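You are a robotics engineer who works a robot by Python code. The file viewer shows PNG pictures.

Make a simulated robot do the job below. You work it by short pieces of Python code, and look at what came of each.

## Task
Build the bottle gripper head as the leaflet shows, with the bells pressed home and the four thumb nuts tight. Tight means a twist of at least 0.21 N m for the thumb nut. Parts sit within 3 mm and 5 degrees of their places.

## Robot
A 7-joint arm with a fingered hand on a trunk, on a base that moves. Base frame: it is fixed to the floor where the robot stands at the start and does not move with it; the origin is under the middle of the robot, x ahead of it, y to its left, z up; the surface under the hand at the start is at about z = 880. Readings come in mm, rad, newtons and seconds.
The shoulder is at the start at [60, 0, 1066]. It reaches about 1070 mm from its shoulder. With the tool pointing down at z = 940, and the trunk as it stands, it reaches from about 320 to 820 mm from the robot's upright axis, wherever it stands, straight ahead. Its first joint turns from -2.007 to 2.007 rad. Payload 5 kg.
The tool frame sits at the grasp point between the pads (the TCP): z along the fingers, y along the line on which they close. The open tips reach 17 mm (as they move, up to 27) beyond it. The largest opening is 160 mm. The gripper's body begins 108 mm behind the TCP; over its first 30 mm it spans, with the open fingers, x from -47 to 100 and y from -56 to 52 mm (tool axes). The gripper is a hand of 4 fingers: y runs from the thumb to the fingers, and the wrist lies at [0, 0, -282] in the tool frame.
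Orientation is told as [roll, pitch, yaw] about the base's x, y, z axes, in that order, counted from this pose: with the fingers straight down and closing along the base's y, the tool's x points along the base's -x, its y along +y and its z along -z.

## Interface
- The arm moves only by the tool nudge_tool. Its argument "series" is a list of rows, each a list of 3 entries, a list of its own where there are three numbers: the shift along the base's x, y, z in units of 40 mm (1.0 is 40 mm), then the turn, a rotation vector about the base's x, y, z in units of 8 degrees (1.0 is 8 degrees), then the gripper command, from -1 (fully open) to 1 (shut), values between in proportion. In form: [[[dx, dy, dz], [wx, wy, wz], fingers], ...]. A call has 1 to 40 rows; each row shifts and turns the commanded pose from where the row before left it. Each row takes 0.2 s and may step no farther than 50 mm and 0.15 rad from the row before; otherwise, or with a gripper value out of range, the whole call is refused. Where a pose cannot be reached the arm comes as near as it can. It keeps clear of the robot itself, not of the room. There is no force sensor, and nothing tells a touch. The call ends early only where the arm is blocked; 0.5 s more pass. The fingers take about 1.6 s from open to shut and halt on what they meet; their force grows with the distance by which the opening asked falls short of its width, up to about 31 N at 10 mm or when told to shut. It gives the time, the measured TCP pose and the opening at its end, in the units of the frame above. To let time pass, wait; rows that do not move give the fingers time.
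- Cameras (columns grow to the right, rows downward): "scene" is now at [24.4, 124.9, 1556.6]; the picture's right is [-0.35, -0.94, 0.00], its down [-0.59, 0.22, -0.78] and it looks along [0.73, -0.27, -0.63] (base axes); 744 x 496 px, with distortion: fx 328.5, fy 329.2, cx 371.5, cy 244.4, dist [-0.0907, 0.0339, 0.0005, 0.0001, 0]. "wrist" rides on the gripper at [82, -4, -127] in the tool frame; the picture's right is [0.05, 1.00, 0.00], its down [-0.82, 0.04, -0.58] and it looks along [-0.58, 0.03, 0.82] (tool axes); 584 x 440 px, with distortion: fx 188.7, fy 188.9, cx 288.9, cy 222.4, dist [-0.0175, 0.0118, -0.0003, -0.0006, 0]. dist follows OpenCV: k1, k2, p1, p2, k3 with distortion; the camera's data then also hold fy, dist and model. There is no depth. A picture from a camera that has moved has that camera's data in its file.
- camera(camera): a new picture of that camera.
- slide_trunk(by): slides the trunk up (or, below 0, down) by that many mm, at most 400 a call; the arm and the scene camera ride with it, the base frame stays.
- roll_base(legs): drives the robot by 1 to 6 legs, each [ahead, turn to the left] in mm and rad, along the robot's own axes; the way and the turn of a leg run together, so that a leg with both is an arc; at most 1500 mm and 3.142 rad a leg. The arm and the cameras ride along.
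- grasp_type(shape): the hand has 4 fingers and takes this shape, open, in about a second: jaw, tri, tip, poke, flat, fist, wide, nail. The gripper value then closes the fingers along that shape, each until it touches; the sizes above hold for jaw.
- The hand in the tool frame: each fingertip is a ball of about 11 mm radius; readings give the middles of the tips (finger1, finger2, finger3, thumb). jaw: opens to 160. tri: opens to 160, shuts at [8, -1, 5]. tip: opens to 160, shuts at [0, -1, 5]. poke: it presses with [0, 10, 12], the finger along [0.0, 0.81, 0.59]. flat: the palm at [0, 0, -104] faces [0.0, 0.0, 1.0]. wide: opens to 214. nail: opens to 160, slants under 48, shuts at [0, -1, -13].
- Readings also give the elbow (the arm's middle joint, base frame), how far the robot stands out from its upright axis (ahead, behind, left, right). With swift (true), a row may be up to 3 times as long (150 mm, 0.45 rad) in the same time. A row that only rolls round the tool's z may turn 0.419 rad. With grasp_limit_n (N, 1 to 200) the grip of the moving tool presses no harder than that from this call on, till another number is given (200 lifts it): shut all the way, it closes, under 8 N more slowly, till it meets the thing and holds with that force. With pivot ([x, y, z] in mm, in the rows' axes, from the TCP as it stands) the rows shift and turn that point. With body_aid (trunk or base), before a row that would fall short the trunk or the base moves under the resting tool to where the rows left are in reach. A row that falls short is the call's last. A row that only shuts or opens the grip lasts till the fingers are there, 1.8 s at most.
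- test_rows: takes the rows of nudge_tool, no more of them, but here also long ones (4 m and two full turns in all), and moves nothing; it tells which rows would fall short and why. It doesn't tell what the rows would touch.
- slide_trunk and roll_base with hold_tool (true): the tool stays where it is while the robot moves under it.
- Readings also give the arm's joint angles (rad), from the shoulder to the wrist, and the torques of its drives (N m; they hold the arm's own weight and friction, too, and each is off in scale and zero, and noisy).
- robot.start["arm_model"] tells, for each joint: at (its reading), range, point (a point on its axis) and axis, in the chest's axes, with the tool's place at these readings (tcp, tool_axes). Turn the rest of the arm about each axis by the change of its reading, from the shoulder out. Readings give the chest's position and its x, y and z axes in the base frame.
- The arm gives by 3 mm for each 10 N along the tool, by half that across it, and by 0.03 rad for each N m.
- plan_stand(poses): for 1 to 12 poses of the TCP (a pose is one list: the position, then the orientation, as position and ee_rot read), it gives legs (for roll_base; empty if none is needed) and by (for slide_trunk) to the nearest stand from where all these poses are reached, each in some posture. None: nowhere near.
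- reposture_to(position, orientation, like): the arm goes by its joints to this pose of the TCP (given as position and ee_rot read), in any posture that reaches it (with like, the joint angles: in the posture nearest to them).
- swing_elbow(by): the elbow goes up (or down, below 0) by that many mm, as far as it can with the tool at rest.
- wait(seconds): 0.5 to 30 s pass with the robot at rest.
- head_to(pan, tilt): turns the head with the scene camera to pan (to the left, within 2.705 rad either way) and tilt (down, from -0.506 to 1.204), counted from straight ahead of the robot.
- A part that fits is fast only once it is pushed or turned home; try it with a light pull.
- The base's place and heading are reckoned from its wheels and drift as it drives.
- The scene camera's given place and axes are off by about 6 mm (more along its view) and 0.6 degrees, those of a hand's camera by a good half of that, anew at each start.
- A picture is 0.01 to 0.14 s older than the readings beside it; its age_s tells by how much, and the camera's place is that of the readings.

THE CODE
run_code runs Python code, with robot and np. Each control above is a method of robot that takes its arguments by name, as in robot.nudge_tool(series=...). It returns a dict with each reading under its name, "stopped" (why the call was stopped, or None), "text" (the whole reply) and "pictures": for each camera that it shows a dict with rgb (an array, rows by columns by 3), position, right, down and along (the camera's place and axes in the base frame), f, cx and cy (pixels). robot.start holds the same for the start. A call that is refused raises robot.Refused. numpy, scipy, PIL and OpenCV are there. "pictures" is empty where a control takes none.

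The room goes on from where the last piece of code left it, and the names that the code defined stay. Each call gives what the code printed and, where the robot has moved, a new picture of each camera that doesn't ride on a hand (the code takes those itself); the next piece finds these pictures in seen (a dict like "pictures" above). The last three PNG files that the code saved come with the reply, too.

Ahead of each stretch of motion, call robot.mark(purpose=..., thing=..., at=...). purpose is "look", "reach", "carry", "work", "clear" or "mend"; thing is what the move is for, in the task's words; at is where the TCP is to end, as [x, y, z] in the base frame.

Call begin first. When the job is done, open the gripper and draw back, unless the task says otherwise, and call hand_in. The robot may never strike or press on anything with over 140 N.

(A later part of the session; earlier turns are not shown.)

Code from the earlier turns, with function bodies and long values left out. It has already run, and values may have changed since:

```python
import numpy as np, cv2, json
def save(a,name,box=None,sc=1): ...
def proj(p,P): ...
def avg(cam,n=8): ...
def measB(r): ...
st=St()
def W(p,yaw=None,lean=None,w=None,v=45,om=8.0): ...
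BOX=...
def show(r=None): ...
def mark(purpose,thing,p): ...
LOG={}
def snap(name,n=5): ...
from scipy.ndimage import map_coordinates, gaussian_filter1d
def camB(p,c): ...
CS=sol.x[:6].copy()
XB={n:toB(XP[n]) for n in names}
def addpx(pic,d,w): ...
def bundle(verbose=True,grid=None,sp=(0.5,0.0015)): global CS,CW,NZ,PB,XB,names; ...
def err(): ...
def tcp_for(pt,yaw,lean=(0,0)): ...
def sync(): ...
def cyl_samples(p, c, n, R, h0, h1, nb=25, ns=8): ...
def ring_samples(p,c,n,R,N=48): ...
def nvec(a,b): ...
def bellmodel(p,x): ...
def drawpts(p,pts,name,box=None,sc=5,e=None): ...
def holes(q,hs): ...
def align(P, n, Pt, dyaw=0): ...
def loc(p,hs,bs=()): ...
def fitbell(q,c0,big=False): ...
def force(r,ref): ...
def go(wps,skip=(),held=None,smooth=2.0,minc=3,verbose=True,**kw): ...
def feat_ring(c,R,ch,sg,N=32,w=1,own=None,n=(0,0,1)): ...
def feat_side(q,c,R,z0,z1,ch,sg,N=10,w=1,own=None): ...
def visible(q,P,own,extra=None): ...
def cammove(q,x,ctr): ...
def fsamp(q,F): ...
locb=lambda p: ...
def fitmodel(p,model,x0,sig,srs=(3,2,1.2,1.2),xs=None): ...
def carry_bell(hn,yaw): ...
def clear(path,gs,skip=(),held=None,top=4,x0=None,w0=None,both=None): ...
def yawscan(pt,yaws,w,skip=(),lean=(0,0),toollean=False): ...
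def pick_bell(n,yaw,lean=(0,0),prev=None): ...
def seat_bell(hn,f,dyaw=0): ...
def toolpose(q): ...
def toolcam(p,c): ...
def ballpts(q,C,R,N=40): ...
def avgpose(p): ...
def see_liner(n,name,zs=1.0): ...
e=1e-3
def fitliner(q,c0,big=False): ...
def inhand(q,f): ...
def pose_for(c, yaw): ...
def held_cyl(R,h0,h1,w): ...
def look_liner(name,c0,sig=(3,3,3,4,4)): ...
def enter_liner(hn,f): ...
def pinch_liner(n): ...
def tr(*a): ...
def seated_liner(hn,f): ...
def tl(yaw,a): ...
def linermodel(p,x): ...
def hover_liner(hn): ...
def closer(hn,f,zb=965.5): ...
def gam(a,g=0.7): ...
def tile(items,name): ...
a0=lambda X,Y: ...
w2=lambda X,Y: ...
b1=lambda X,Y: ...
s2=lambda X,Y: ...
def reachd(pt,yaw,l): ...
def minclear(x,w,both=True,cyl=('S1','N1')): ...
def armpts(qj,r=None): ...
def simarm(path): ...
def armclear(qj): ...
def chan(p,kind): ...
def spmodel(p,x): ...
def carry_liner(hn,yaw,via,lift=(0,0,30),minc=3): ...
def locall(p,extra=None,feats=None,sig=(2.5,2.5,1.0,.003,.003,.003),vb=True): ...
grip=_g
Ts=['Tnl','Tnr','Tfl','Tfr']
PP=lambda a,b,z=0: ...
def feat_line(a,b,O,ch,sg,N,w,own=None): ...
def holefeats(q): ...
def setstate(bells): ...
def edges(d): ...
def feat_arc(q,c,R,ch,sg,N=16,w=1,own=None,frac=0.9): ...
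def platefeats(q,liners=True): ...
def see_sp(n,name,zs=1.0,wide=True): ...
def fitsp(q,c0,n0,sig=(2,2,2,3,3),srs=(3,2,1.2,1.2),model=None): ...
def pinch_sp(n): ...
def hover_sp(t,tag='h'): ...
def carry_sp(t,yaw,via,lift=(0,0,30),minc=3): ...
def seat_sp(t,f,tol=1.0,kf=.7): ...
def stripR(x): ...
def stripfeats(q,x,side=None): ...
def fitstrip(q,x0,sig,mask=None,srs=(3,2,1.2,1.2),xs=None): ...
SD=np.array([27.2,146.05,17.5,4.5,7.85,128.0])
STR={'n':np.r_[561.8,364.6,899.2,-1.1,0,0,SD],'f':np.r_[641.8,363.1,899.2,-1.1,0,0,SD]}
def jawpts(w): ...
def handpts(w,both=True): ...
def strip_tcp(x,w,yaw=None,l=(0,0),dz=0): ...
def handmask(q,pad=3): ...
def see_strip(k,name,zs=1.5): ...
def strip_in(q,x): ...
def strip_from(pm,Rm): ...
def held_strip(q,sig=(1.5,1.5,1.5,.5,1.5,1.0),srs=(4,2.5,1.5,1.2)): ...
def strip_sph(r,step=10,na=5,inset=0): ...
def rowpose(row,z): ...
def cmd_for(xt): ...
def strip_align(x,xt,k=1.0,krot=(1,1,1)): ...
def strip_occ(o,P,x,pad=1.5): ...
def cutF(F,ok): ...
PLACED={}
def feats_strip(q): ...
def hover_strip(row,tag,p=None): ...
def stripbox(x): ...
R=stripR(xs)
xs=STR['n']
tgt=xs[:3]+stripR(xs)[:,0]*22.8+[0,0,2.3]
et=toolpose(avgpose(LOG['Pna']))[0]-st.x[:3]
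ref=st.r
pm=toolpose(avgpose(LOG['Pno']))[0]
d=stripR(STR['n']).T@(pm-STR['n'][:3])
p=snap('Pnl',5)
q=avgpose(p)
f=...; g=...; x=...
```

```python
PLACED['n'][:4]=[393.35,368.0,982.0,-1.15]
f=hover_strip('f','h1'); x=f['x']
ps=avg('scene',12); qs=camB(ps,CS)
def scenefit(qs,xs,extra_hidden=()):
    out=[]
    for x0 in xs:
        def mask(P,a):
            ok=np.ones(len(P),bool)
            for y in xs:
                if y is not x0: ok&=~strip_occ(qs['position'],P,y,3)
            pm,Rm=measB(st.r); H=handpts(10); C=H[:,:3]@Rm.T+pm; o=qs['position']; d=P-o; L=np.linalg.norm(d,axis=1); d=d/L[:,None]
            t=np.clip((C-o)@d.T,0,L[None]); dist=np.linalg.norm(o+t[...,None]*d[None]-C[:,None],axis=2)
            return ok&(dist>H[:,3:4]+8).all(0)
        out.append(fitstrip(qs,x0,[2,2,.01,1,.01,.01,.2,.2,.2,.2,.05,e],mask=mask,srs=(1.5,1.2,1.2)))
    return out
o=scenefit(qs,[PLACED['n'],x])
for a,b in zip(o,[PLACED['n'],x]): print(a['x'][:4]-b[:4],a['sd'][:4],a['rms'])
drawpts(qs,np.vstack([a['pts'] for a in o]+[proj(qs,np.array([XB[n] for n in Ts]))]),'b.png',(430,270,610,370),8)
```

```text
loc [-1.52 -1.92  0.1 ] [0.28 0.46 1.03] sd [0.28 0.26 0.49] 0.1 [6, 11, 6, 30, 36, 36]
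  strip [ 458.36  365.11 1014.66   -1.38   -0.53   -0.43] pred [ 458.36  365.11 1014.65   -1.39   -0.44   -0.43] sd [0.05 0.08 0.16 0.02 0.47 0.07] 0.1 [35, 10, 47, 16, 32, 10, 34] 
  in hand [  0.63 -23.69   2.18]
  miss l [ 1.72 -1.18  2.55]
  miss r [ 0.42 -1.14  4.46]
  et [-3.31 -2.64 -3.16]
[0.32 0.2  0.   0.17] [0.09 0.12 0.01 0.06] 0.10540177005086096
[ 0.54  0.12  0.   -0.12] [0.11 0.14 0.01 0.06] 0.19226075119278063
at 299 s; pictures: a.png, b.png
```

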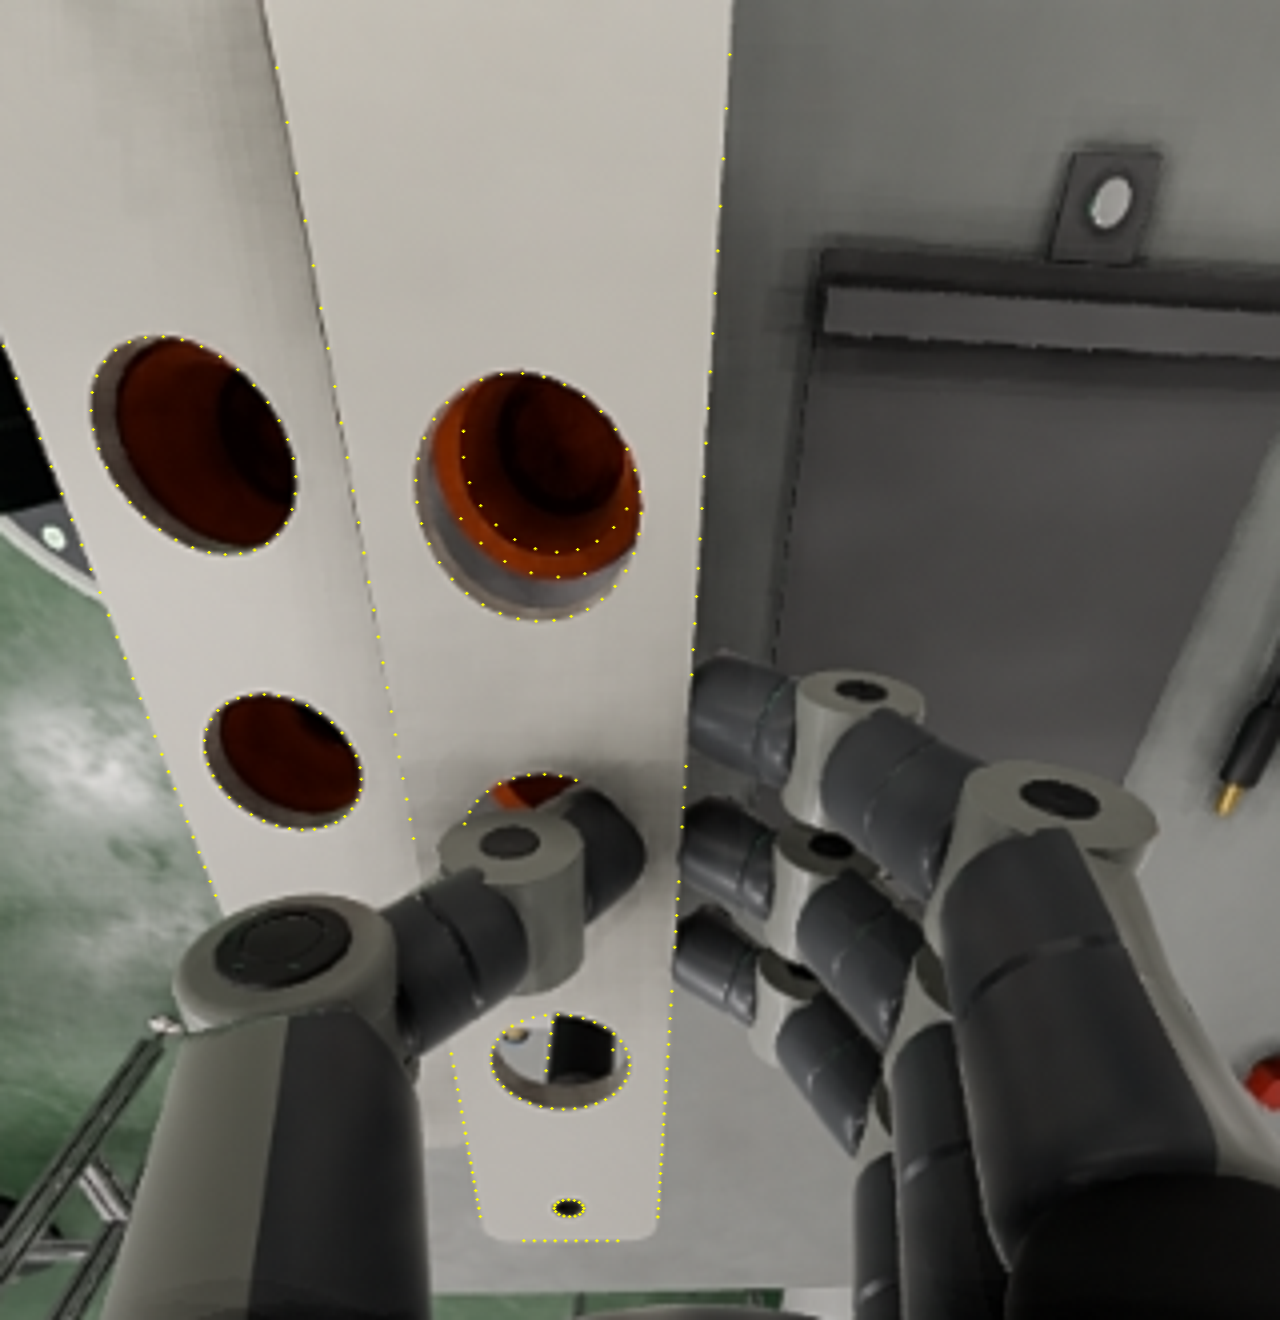

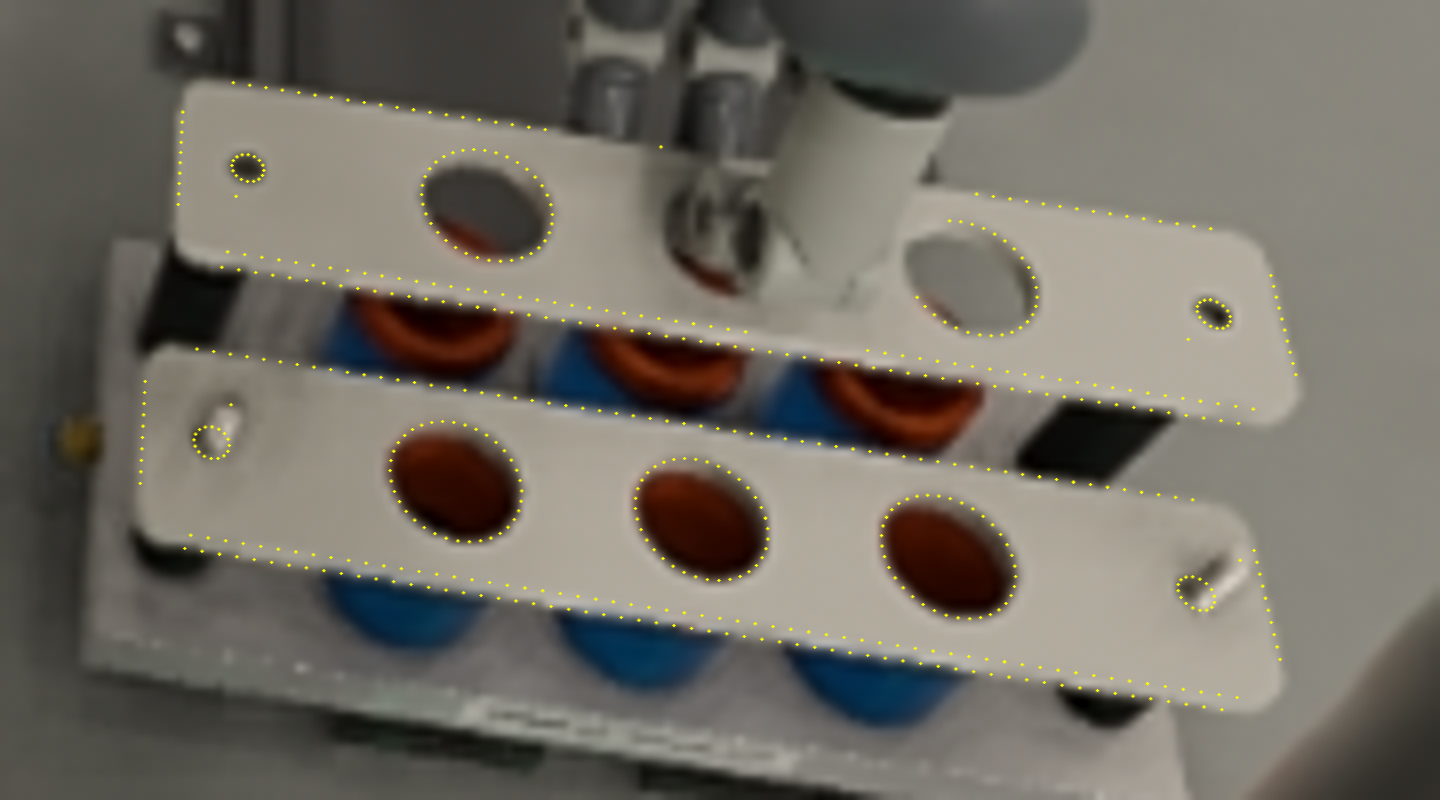

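```python
xx=x.copy(); xx[3]-=0.05
g,y,l=strip_align(xx,rowpose('f',1003.2+8+2.8),k=0.85,krot=(1,0,1)); print(g-st.x[:3],y,l)
go([W(g,y,l,v=4)],smooth=0.6,verbose=False); show(); f=hover_strip('f','h2'); x=f['x']
ps=avg('scene',12); qs=camB(ps,CS); o=scenefit(qs,[PLACED['n'],x])
for a,b in zip(o,[PLACED['n'],x]): print(a['x'][:4]-b[:4],a['sd'][:4],a['rms'])
```

```text
[-0.86  1.05 -0.65] -90.99227448303962 [-2.13 -0.16]
t 299.7 meas [ 483.44  365.2  1018.8 ] -91.12 [-2.18 -0.24] err [-0.95 -2.53 -1.44] w 7.1 tips [0.0, 10.1, 6.0] [-0.3, -17.0, 3.2] 
   q [0.628, 0.042, 0.347, 2.222, -0.264, 0.986, -0.471] tq [0.36, -12.89, -0.62, -7.65, 0.05, 0.0, -0.1] chest 1135.8
  loc [-0.75 -1.46 -0.38] [-0.63 -0.52 -0.31] sd [0.29 0.27 0.49] 0.11 [6, 12, 6, 32, 36, 36]
  strip [ 457.9   366.46 1015.59   -1.49   -0.69    0.06] pred [ 457.93  366.38 1015.46   -1.48   -0.61    0.01] sd [0.05 0.08 0.16 0.02 0.46 0.07] 0.1 [35, 10, 49, 16, 31, 10, 35] 
  in hand [  0.7  -23.71   2.04]
  miss l [1.51 0.23 4.56]
  miss r [-0.24  0.27  4.31]
  et [-2.89 -2.49 -1.68]
[0.35 0.12 0.   0.14] [0.09 0.12 0.01 0.06] 0.19567124303445044
[ 0.5   0.18  0.   -0.01] [0.11 0.13 0.01 0.06] 0.10851094050957255
at 300 s; pictures: scene, a.png
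```

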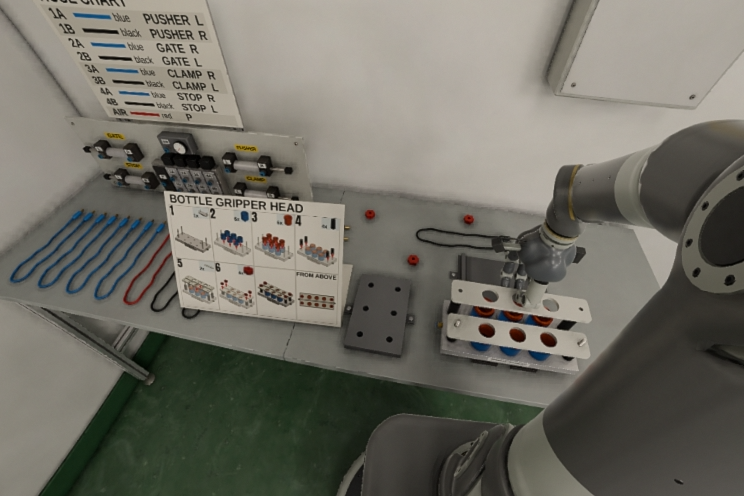

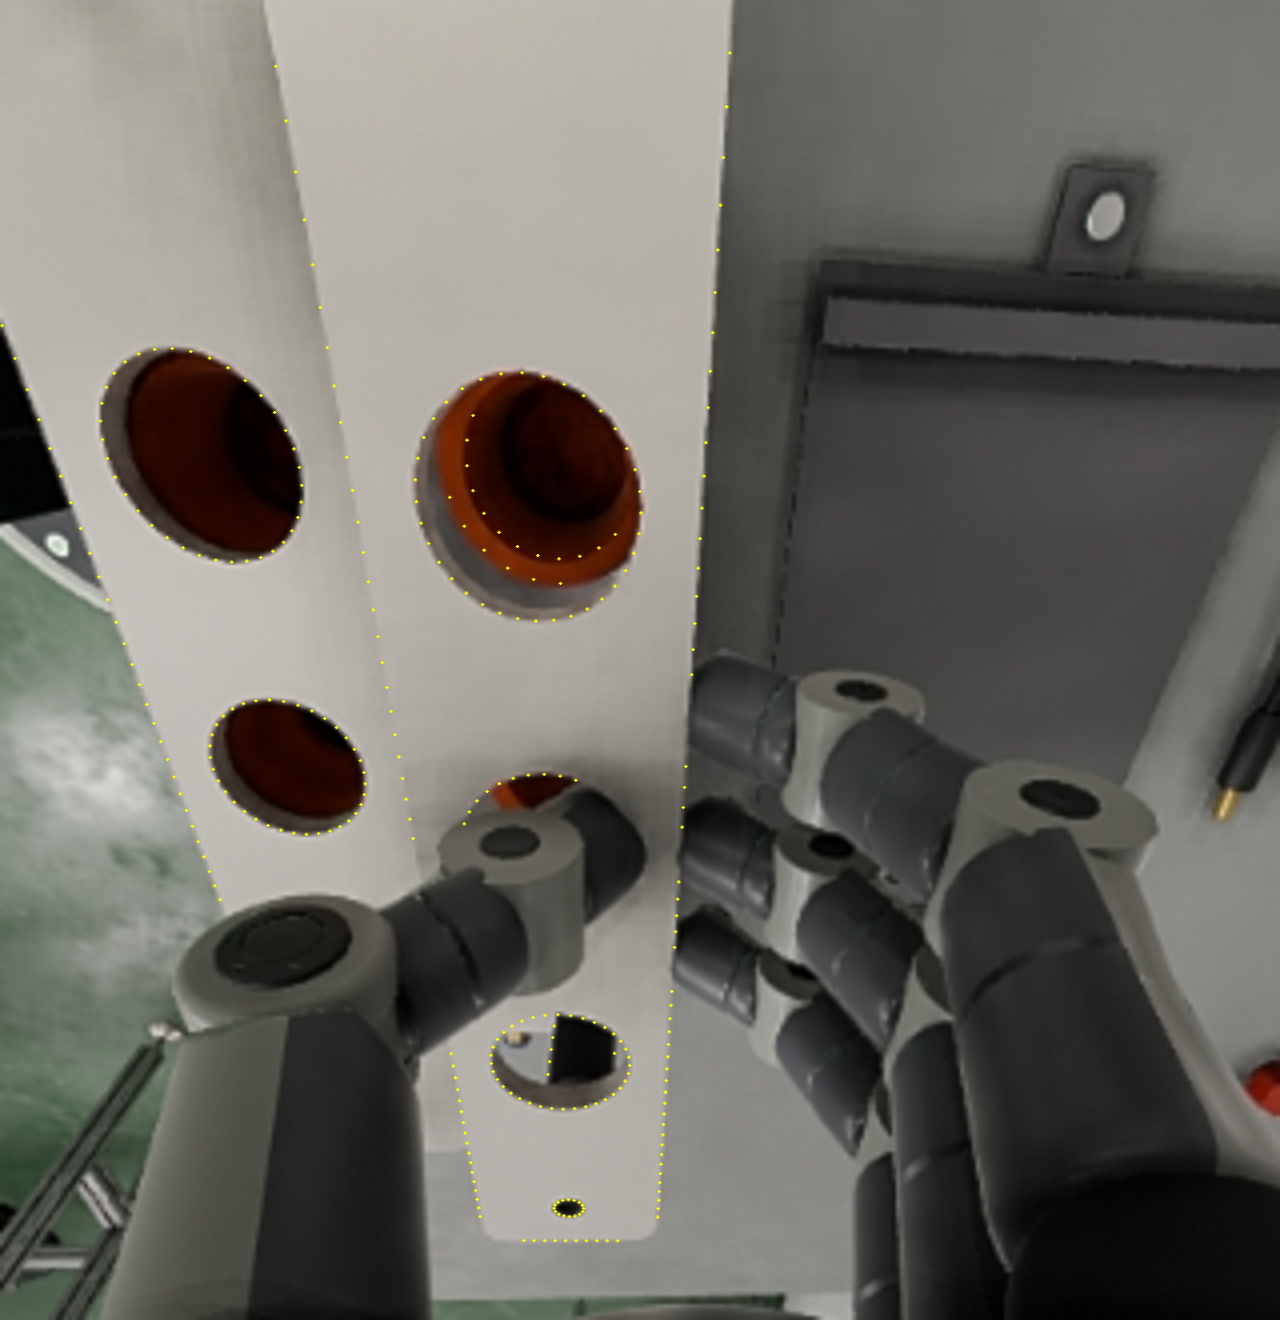

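```python
go([W(st.x[:3]+[-0.6,0,-2],st.x[3]+0.42,v=4)],smooth=0.6,verbose=False); show(); f=hover_strip('f','h3'); ref=st.r
if max(np.hypot(*f['m'][t][:2]) for t in 'lr')<1.05:
    go([W(st.x[:3]+[0,0,-4.5-f['m']['l'][2]],v=2.5)],smooth=0.6,verbose=False); show(); print(force(st.r,ref)); f=hover_strip('f','i')
    ps=avg('scene',8); save(ps['rgb'],'b.png',(430,270,610,370),8)
```

```text
t 300.3 meas [ 482.4   364.66 1016.4 ] -90.61 [-2.18 -0.32] err [-1.38 -3.07 -1.84] w 7.1 tips [0.0, 10.1, 6.0] [-0.3, -17.0, 3.2] 
   q [0.628, 0.044, 0.347, 2.225, -0.262, 0.979, -0.478] tq [-0.54, -12.61, -0.45, -7.97, 0.0, 0.02, 0.02] chest 1135.8
  loc [-2.18 -0.03 -0.05] [-0.63 -0.3  -0.13] sd [0.28 0.25 0.48] 0.19 [6, 12, 6, 31, 36, 36]
  strip [ 457.18  366.07 1013.26   -0.9    -0.76    0.01] pred [ 457.17  366.07 1013.22   -0.91   -0.7    -0.01] sd [0.05 0.08 0.16 0.02 0.46 0.07] 0.1 [35, 10, 49, 16, 30, 10, 35] 
  in hand [  0.7 -23.7   2. ]
  miss l [-0.51 -0.14  2.11]
  miss r [ 0.35 -0.16  2.08]
  et [-3.01 -2.63 -2.05]
t 301.3 meas [ 482.04  366.49 1011.6 ] -90.61 [-2.24 -0.49] err [-1.75 -1.25 -0.03] w 7.1 tips [0.0, 10.1, 6.0] [-0.3, -17.0, 3.2] 
   q [0.628, 0.051, 0.346, 2.236, -0.257, 0.96, -0.473] tq [0.27, -12.25, -0.31, -7.96, 0.09, 0.07, -0.09] chest 1135.8
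[ 0.22 -0.71 -0.91]
  loc [-1.35 -0.6   0.  ] [0.02 0.34 0.18] sd [0.27 0.26 0.48] 0.11 [5, 11, 6, 31, 36, 35]
  strip [ 455.96  366.34 1008.47   -0.7    -0.27    1.69] pred [ 455.87  366.56 1007.92   -0.9    -0.7     0.27] sd [0.05 0.08 0.16 0.03 0.47 0.07] 0.1 [36, 10, 49, 12, 30, 9, 34] 
  in hand [  0.49 -23.58   1.45]
  miss l [-2.24  0.32  1.09]
  miss r [-0.48  0.4  -6.46]
  et [-4.32 -2.15 -0.81]
at 301 s; pictures: scene, a.png, b.png
```

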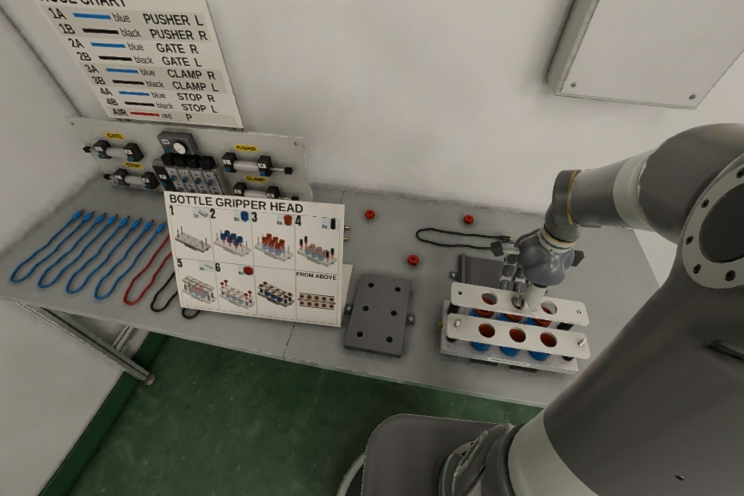

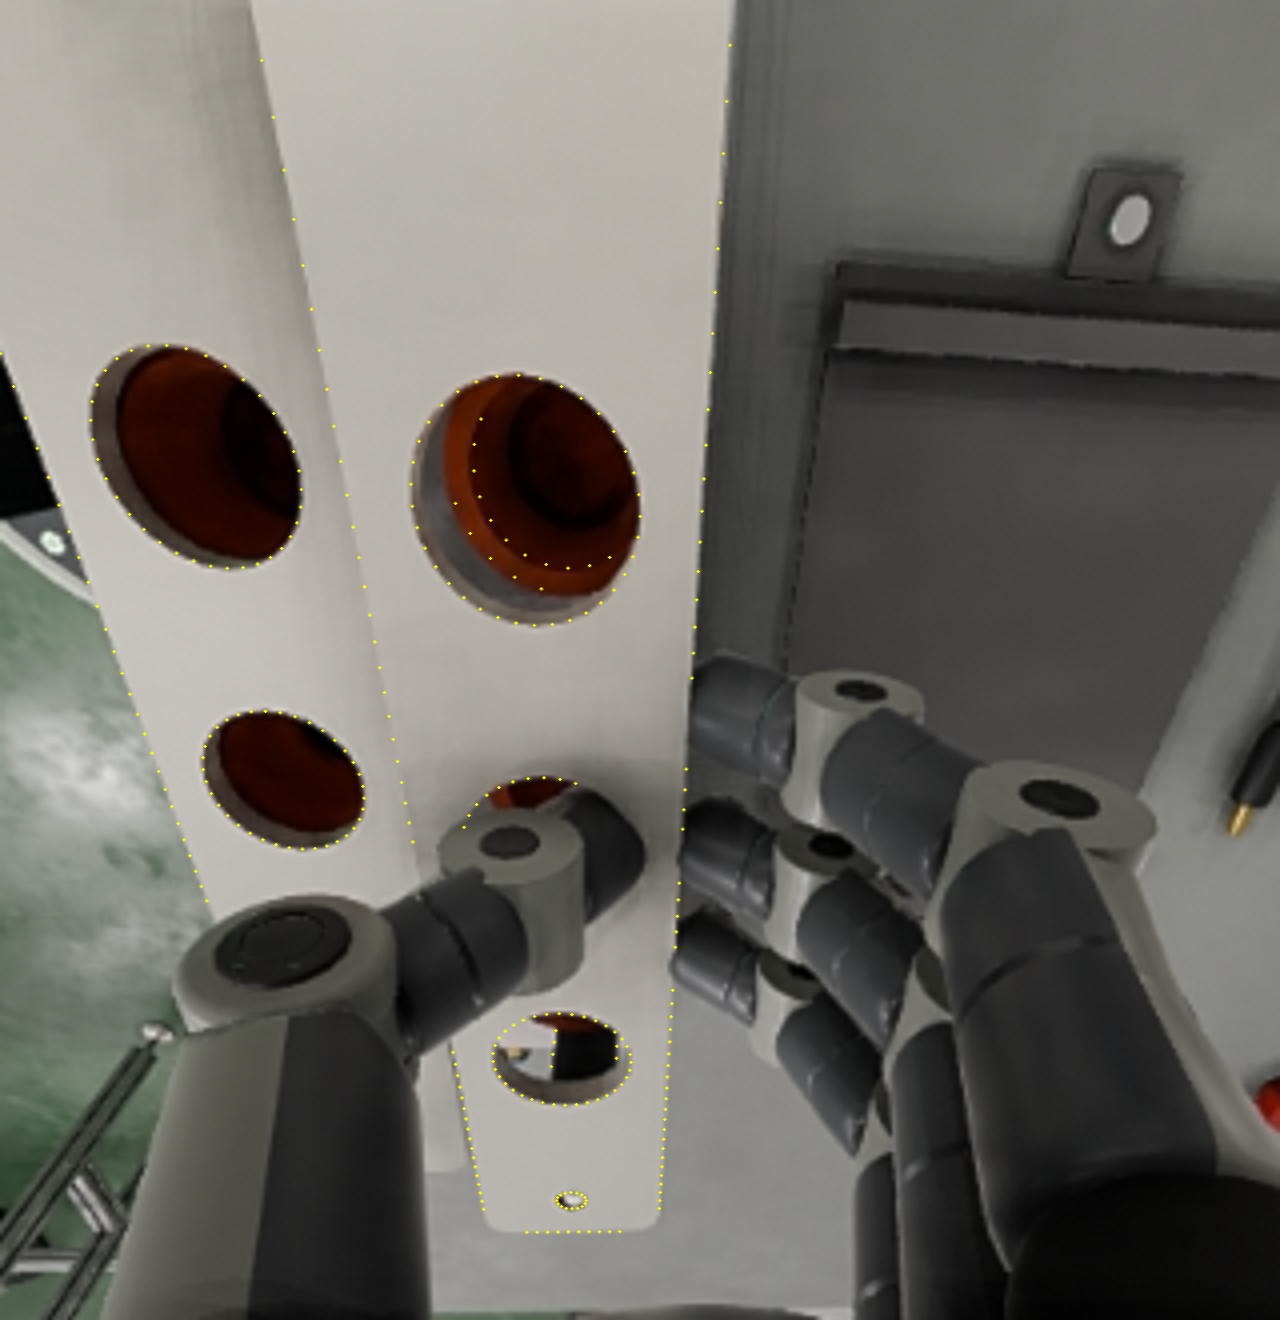

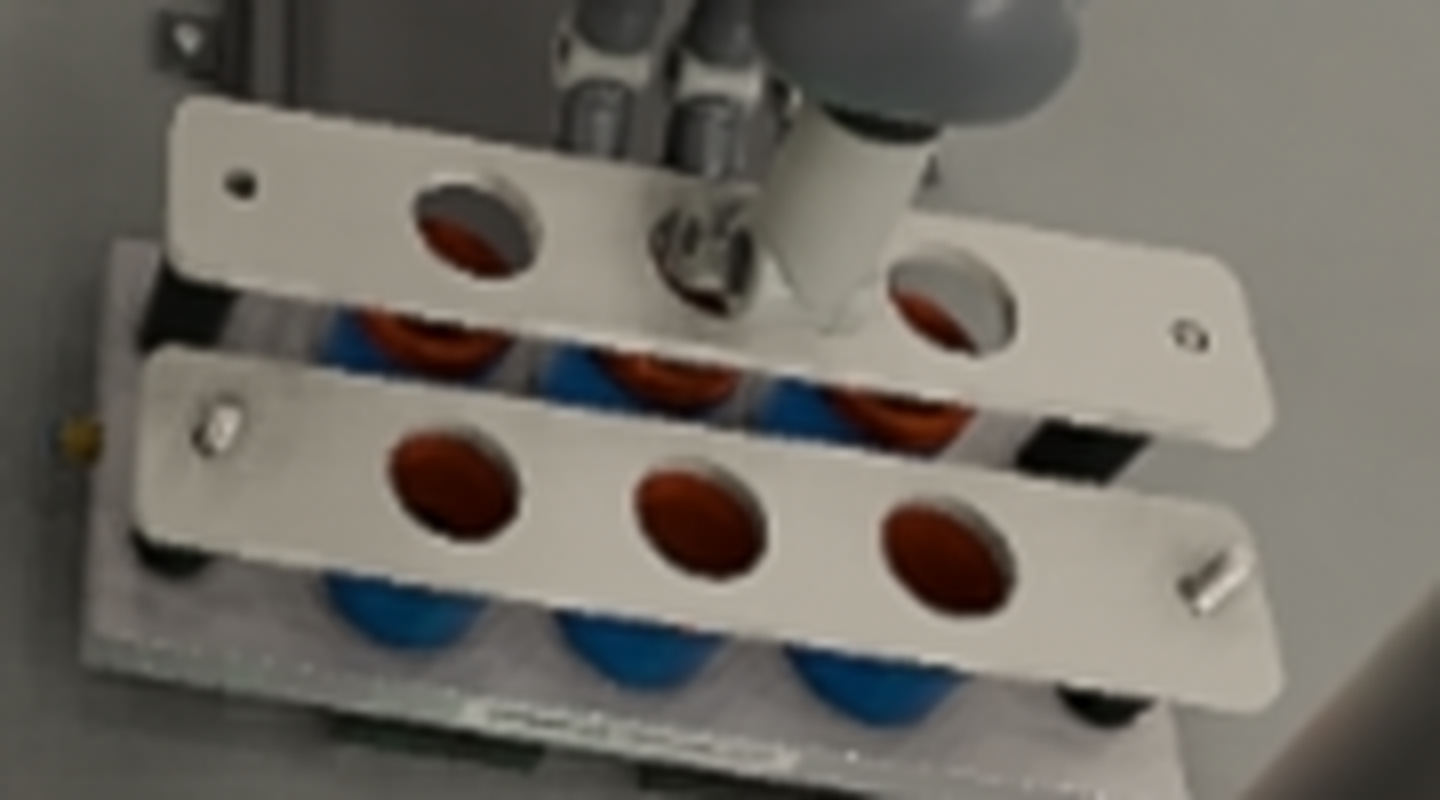

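```python
mark("mend","strip",st.x[:3]+[1.5,0,0])
go([W(st.x[:3]+[1.5,-0.1,0.3],st.x[3]-0.55,v=1,om=0.3)],smooth=0.6,verbose=False); show(); print(force(st.r,ref)); f=hover_strip('f','i2')
ps=avg('scene',8); save(ps['rgb'],'b.png',(430,270,610,370),8)
```

```text
t 302.3 meas [ 484.11  367.71 1011.2 ] -91.06 [-2.24 -0.07] err [-1.18  0.08 -0.73] w 7.1 tips [0.0, 10.1, 6.0] [-0.3, -17.0, 3.2] 
   q [0.623, 0.054, 0.347, 2.232, -0.265, 0.955, -0.447] tq [-0.65, -12.97, 0.19, -8.03, -0.02, -0.04, -0.03] chest 1135.8
[-0.12  0.83  0.94]
  loc [-1.56 -1.24  0.11] [0.3  0.59 0.19] sd [0.24 0.25 0.47] 0.1 [10, 6, 26, 39, 36, 36]
  strip [ 458.51  366.93 1007.05   -1.2    -0.48   -0.01] pred [ 458.63  366.82 1007.59   -1.21   -0.23    1.28] sd [0.05 0.08 0.16 0.02 0.45 0.07] 0.1 [42, 10, 49, 13, 31, 9, 35] 
  in hand [  0.59 -23.73   1.99]
  miss l [ 1.44  0.71 -4.14]
  miss r [ 0.99  0.72 -4.09]
  et [-3.15 -1.76 -2.01]
at 302 s; pictures: scene, a.png, b.png
```

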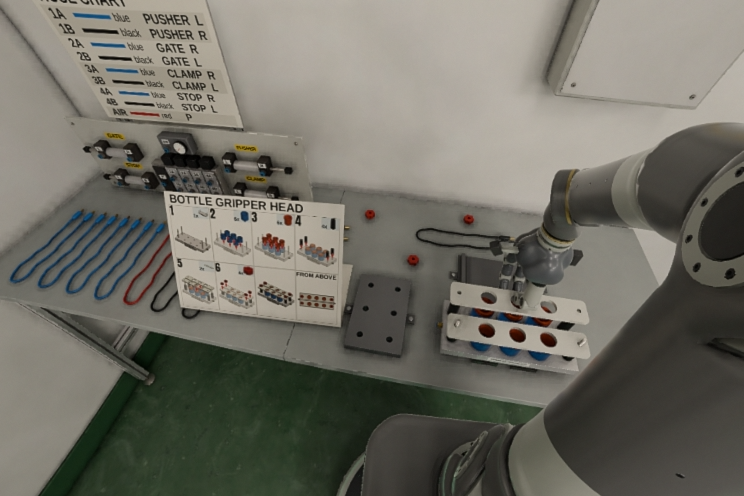

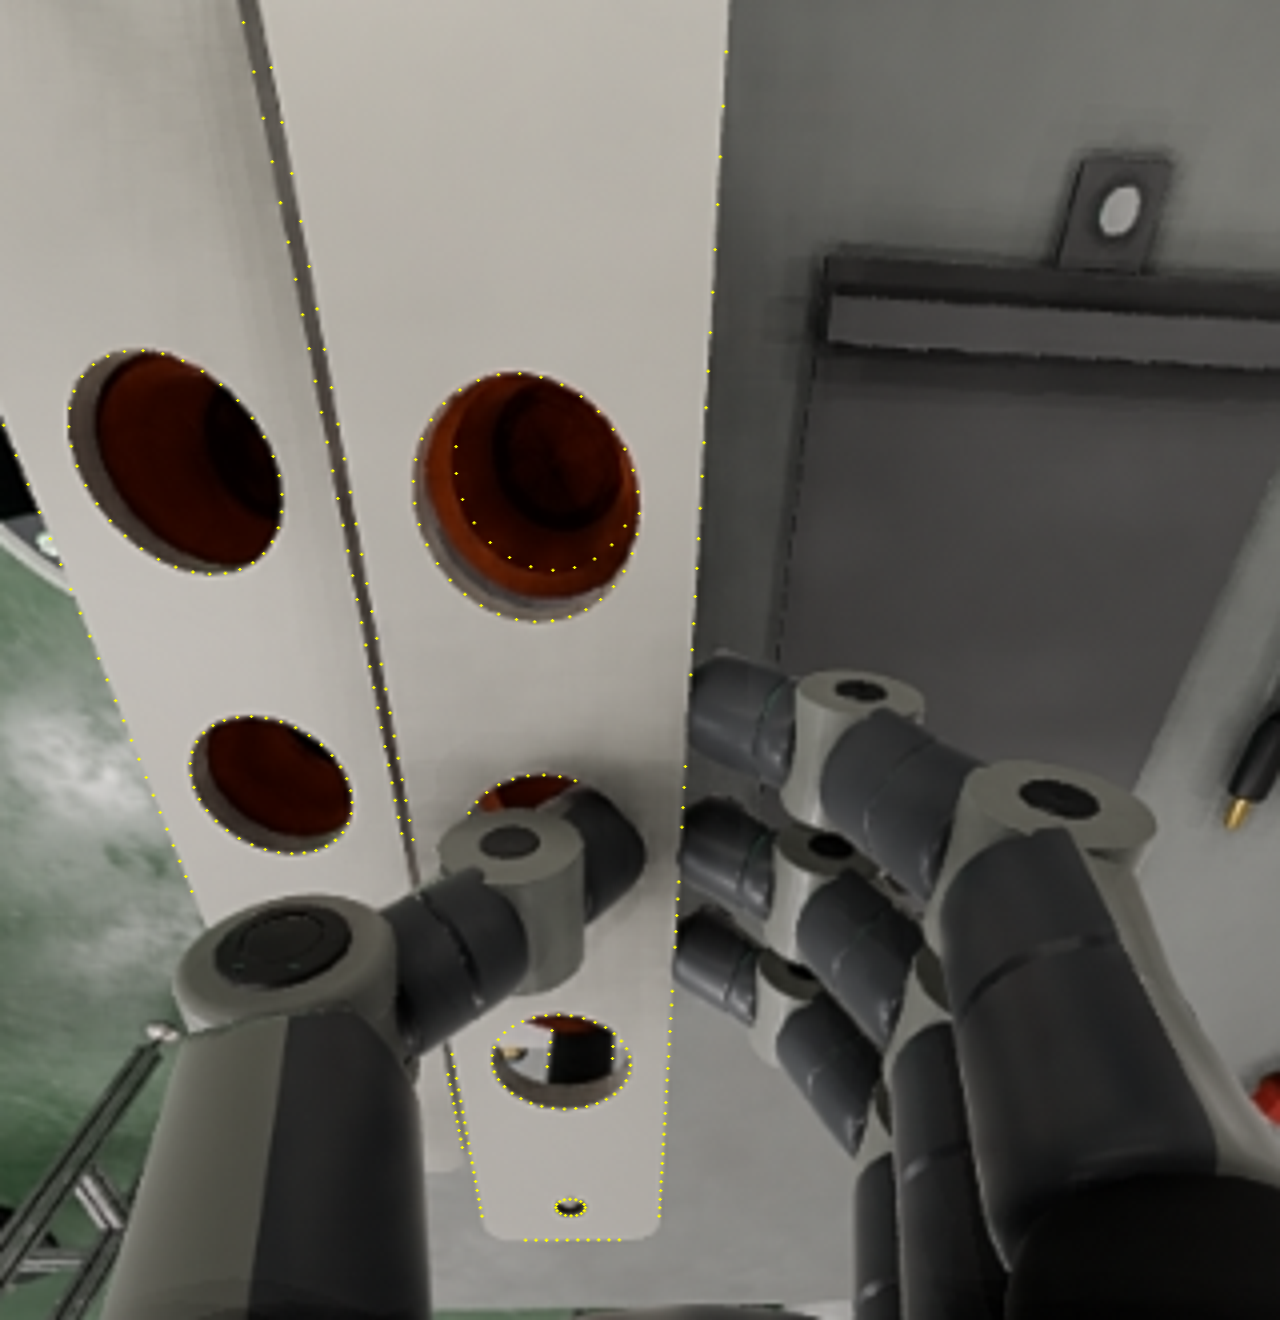

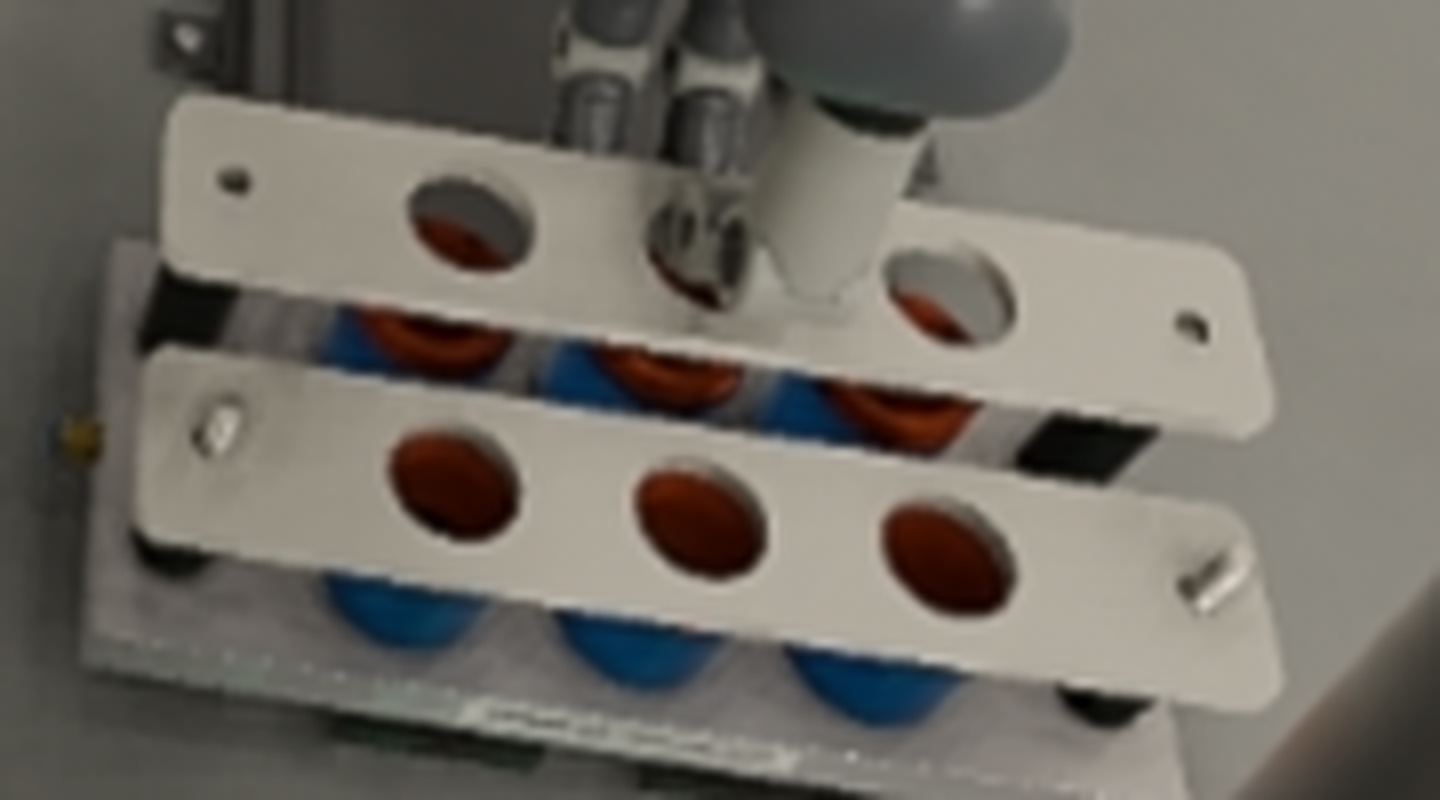

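```python
x=st.x[:3].copy(); ref=st.r; mark("carry","strip",x-[0,0,25])
go([W(x+[-0.6,-0.4,-6],v=5),W(x+[-0.6,-0.4,-19],v=6),W(x+[-0.6,-0.4,-24.6],v=3)],smooth=0.6,minc=-9); show(); print(force(st.r,ref)); f=hover_strip('f','j')
if f['x'][2]<984.5:
    mark("clear","strip",st.x[:3]+[0,0,45]); grip(16); show()
    p=snap('Pfr',6); x0=rowpose('f',982.0); q=locall(p,None,feats_strip); st.held=False; q['r']=p['r']
    f=fitstrip(q,x0,[1.5,1.5,3,.5,2,1,.05,.05,.05,.05,.05,e],mask=handmask(q),srs=(5,3,1.5,1.2)); print(f['x'][:6],f['rms'],f['n'],toolpose(q)[0]); drawpts(q,np.vstack([q['pts'],f['pts']]),'a.png',(120,0,440,330),4)
```

```text
rows 6 [('lHfm', (-1.7, 5, [0.0, -12.0, 4.0])), ('iHfm', (8.1, 5, [0.0, -12.0, 4.0])), ('lHfl', (18.0, 5, [30.0, 10.0, 6.0]))]
t 303.7 meas [483.74 366.42 985.  ] -91.06 [-2.23  0.04] err [-0.94 -0.81 -2.33] w 7.1 tips [0.0, 10.1, 6.0] [-0.3, -17.0, 3.2] 
   q [0.614, 0.098, 0.344, 2.262, -0.265, 0.871, -0.401] tq [-0.73, -13.49, -0.12, -7.47, -0.05, -0.02, -0.01] chest 1135.8
[-1.66  0.    1.53]
  loc [-1.09 -0.08  0.27] [ 1.    0.81 -0.28] sd [0.18 0.16 0.43] 0.11 [9, 23, 30, 36, 25, 36]
  strip [457.47 366.75 982.58  -1.21  -0.63  -0.1 ] pred [457.39 366.65 982.4   -1.21  -0.62  -0.13] sd [0.04 0.07 0.15 0.02 0.43 0.07] 0.1 [38, 9, 49, 12, 36, 9, 36] 
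  in hand [  0.69 -23.64   1.81]
  miss l [  0.45   0.52 -28.8 ]
  miss r [ -0.06   0.53 -28.37]
  et [-3.68 -1.64 -2.  ]
t 305.0 meas [482.94 366.88 986.  ] -91.06 [-2.23  0.04] err [-1.74 -0.35 -1.33] w 15.8 tips [-0.2, 18.0, 6.2] [-0.3, -20.3, 4.3] 
   q [0.614, 0.098, 0.344, 2.26, -0.265, 0.874, -0.403] tq [-0.13, -12.68, 0.33, -7.32, -0.06, 0.0, -0.03] chest 1135.8
  loc [-1.41 -0.61 -0.75] [ 0.53 -0.28  0.14] sd [0.18 0.17 0.42] 0.11 [5, 9, 23, 31, 39, 25, 36]
[457.52 366.75 981.96  -1.35  -0.34   0.03] 0.11053737679286893 [37, 8, 56, 13, 36, 10, 36] [480.98 365.52 985.96]
at 305 s; pictures: scene, a.png
```

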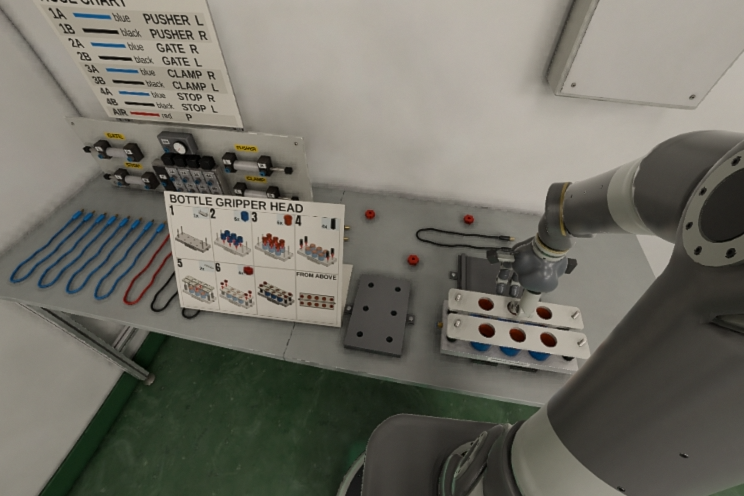

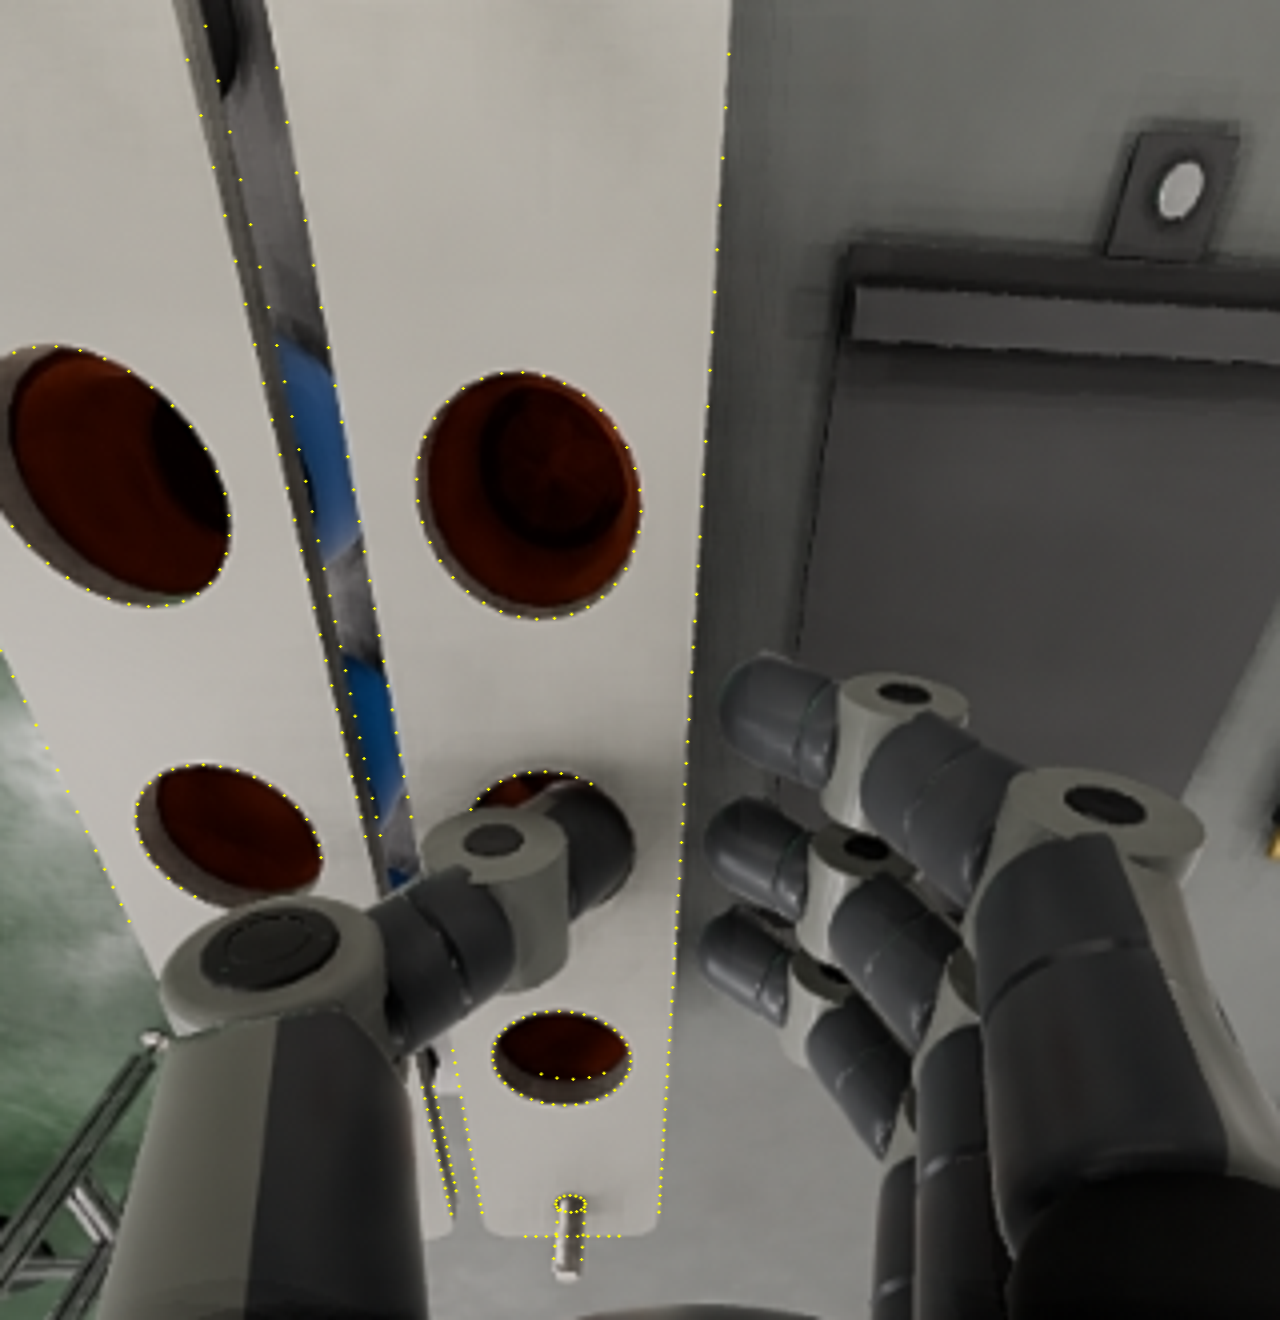

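```python
PLACED['f']=np.r_[f['x'][:2],982.0,f['x'][3],0,0,SD]; BOX['Pf']=stripbox(PLACED['f'])
tile([(LOG['Pfa']['rgb'],(10,320,110,400),8),(LOG['Pnc']['rgb'],(0,390,60,440),10)],'a.png')
tile([(LOG['Pfc']['rgb'],(480,65,580,145),8),(LOG['S3o']['rgb'],(390,130,455,190),10)],'b.png')
tile([(LOG['S2o']['rgb'],(55,185,120,230),11),(LOG['S2o']['rgb'],(360,175,410,220),11)],'c.png')
q=avgpose(LOG['Pfa']); zs=np.arange(980,1005,0.1)
for t in('Tfr',):
    for dx in(-2,0,2):
        P=np.c_[np.full(len(zs),XB[t][0]+1.5),np.full(len(zs),XB[t][1]+dx),zs]; a=proj(q,P); v=map_coordinates(chan(q,'gray'),[a[:,1],a[:,0]],order=3); v=v-gaussian_filter1d(v,30)
        F=np.abs(np.fft.rfft(v*np.hanning(len(v)),8192)); fr=np.fft.rfftfreq(8192,0.1); m=(fr>0.2)&(fr<1.2); print(t,dx,1/fr[m][F[m].argmax()],F[m].max(),a[0],a[-1])
```

```text
Tfr -2 1.28 746.7872564104533 [ 67.79 348.76] [ 35.02 384.8 ]
Tfr 0 1.27402799377916 345.9704436062857 [ 66.37 347.89] [ 33.08 384.11]
Tfr 2 1.593774319066148 531.1338817538065 [ 64.93 347.  ] [ 31.11 383.42]
at 305 s; pictures: a.png, b.png, c.png
```

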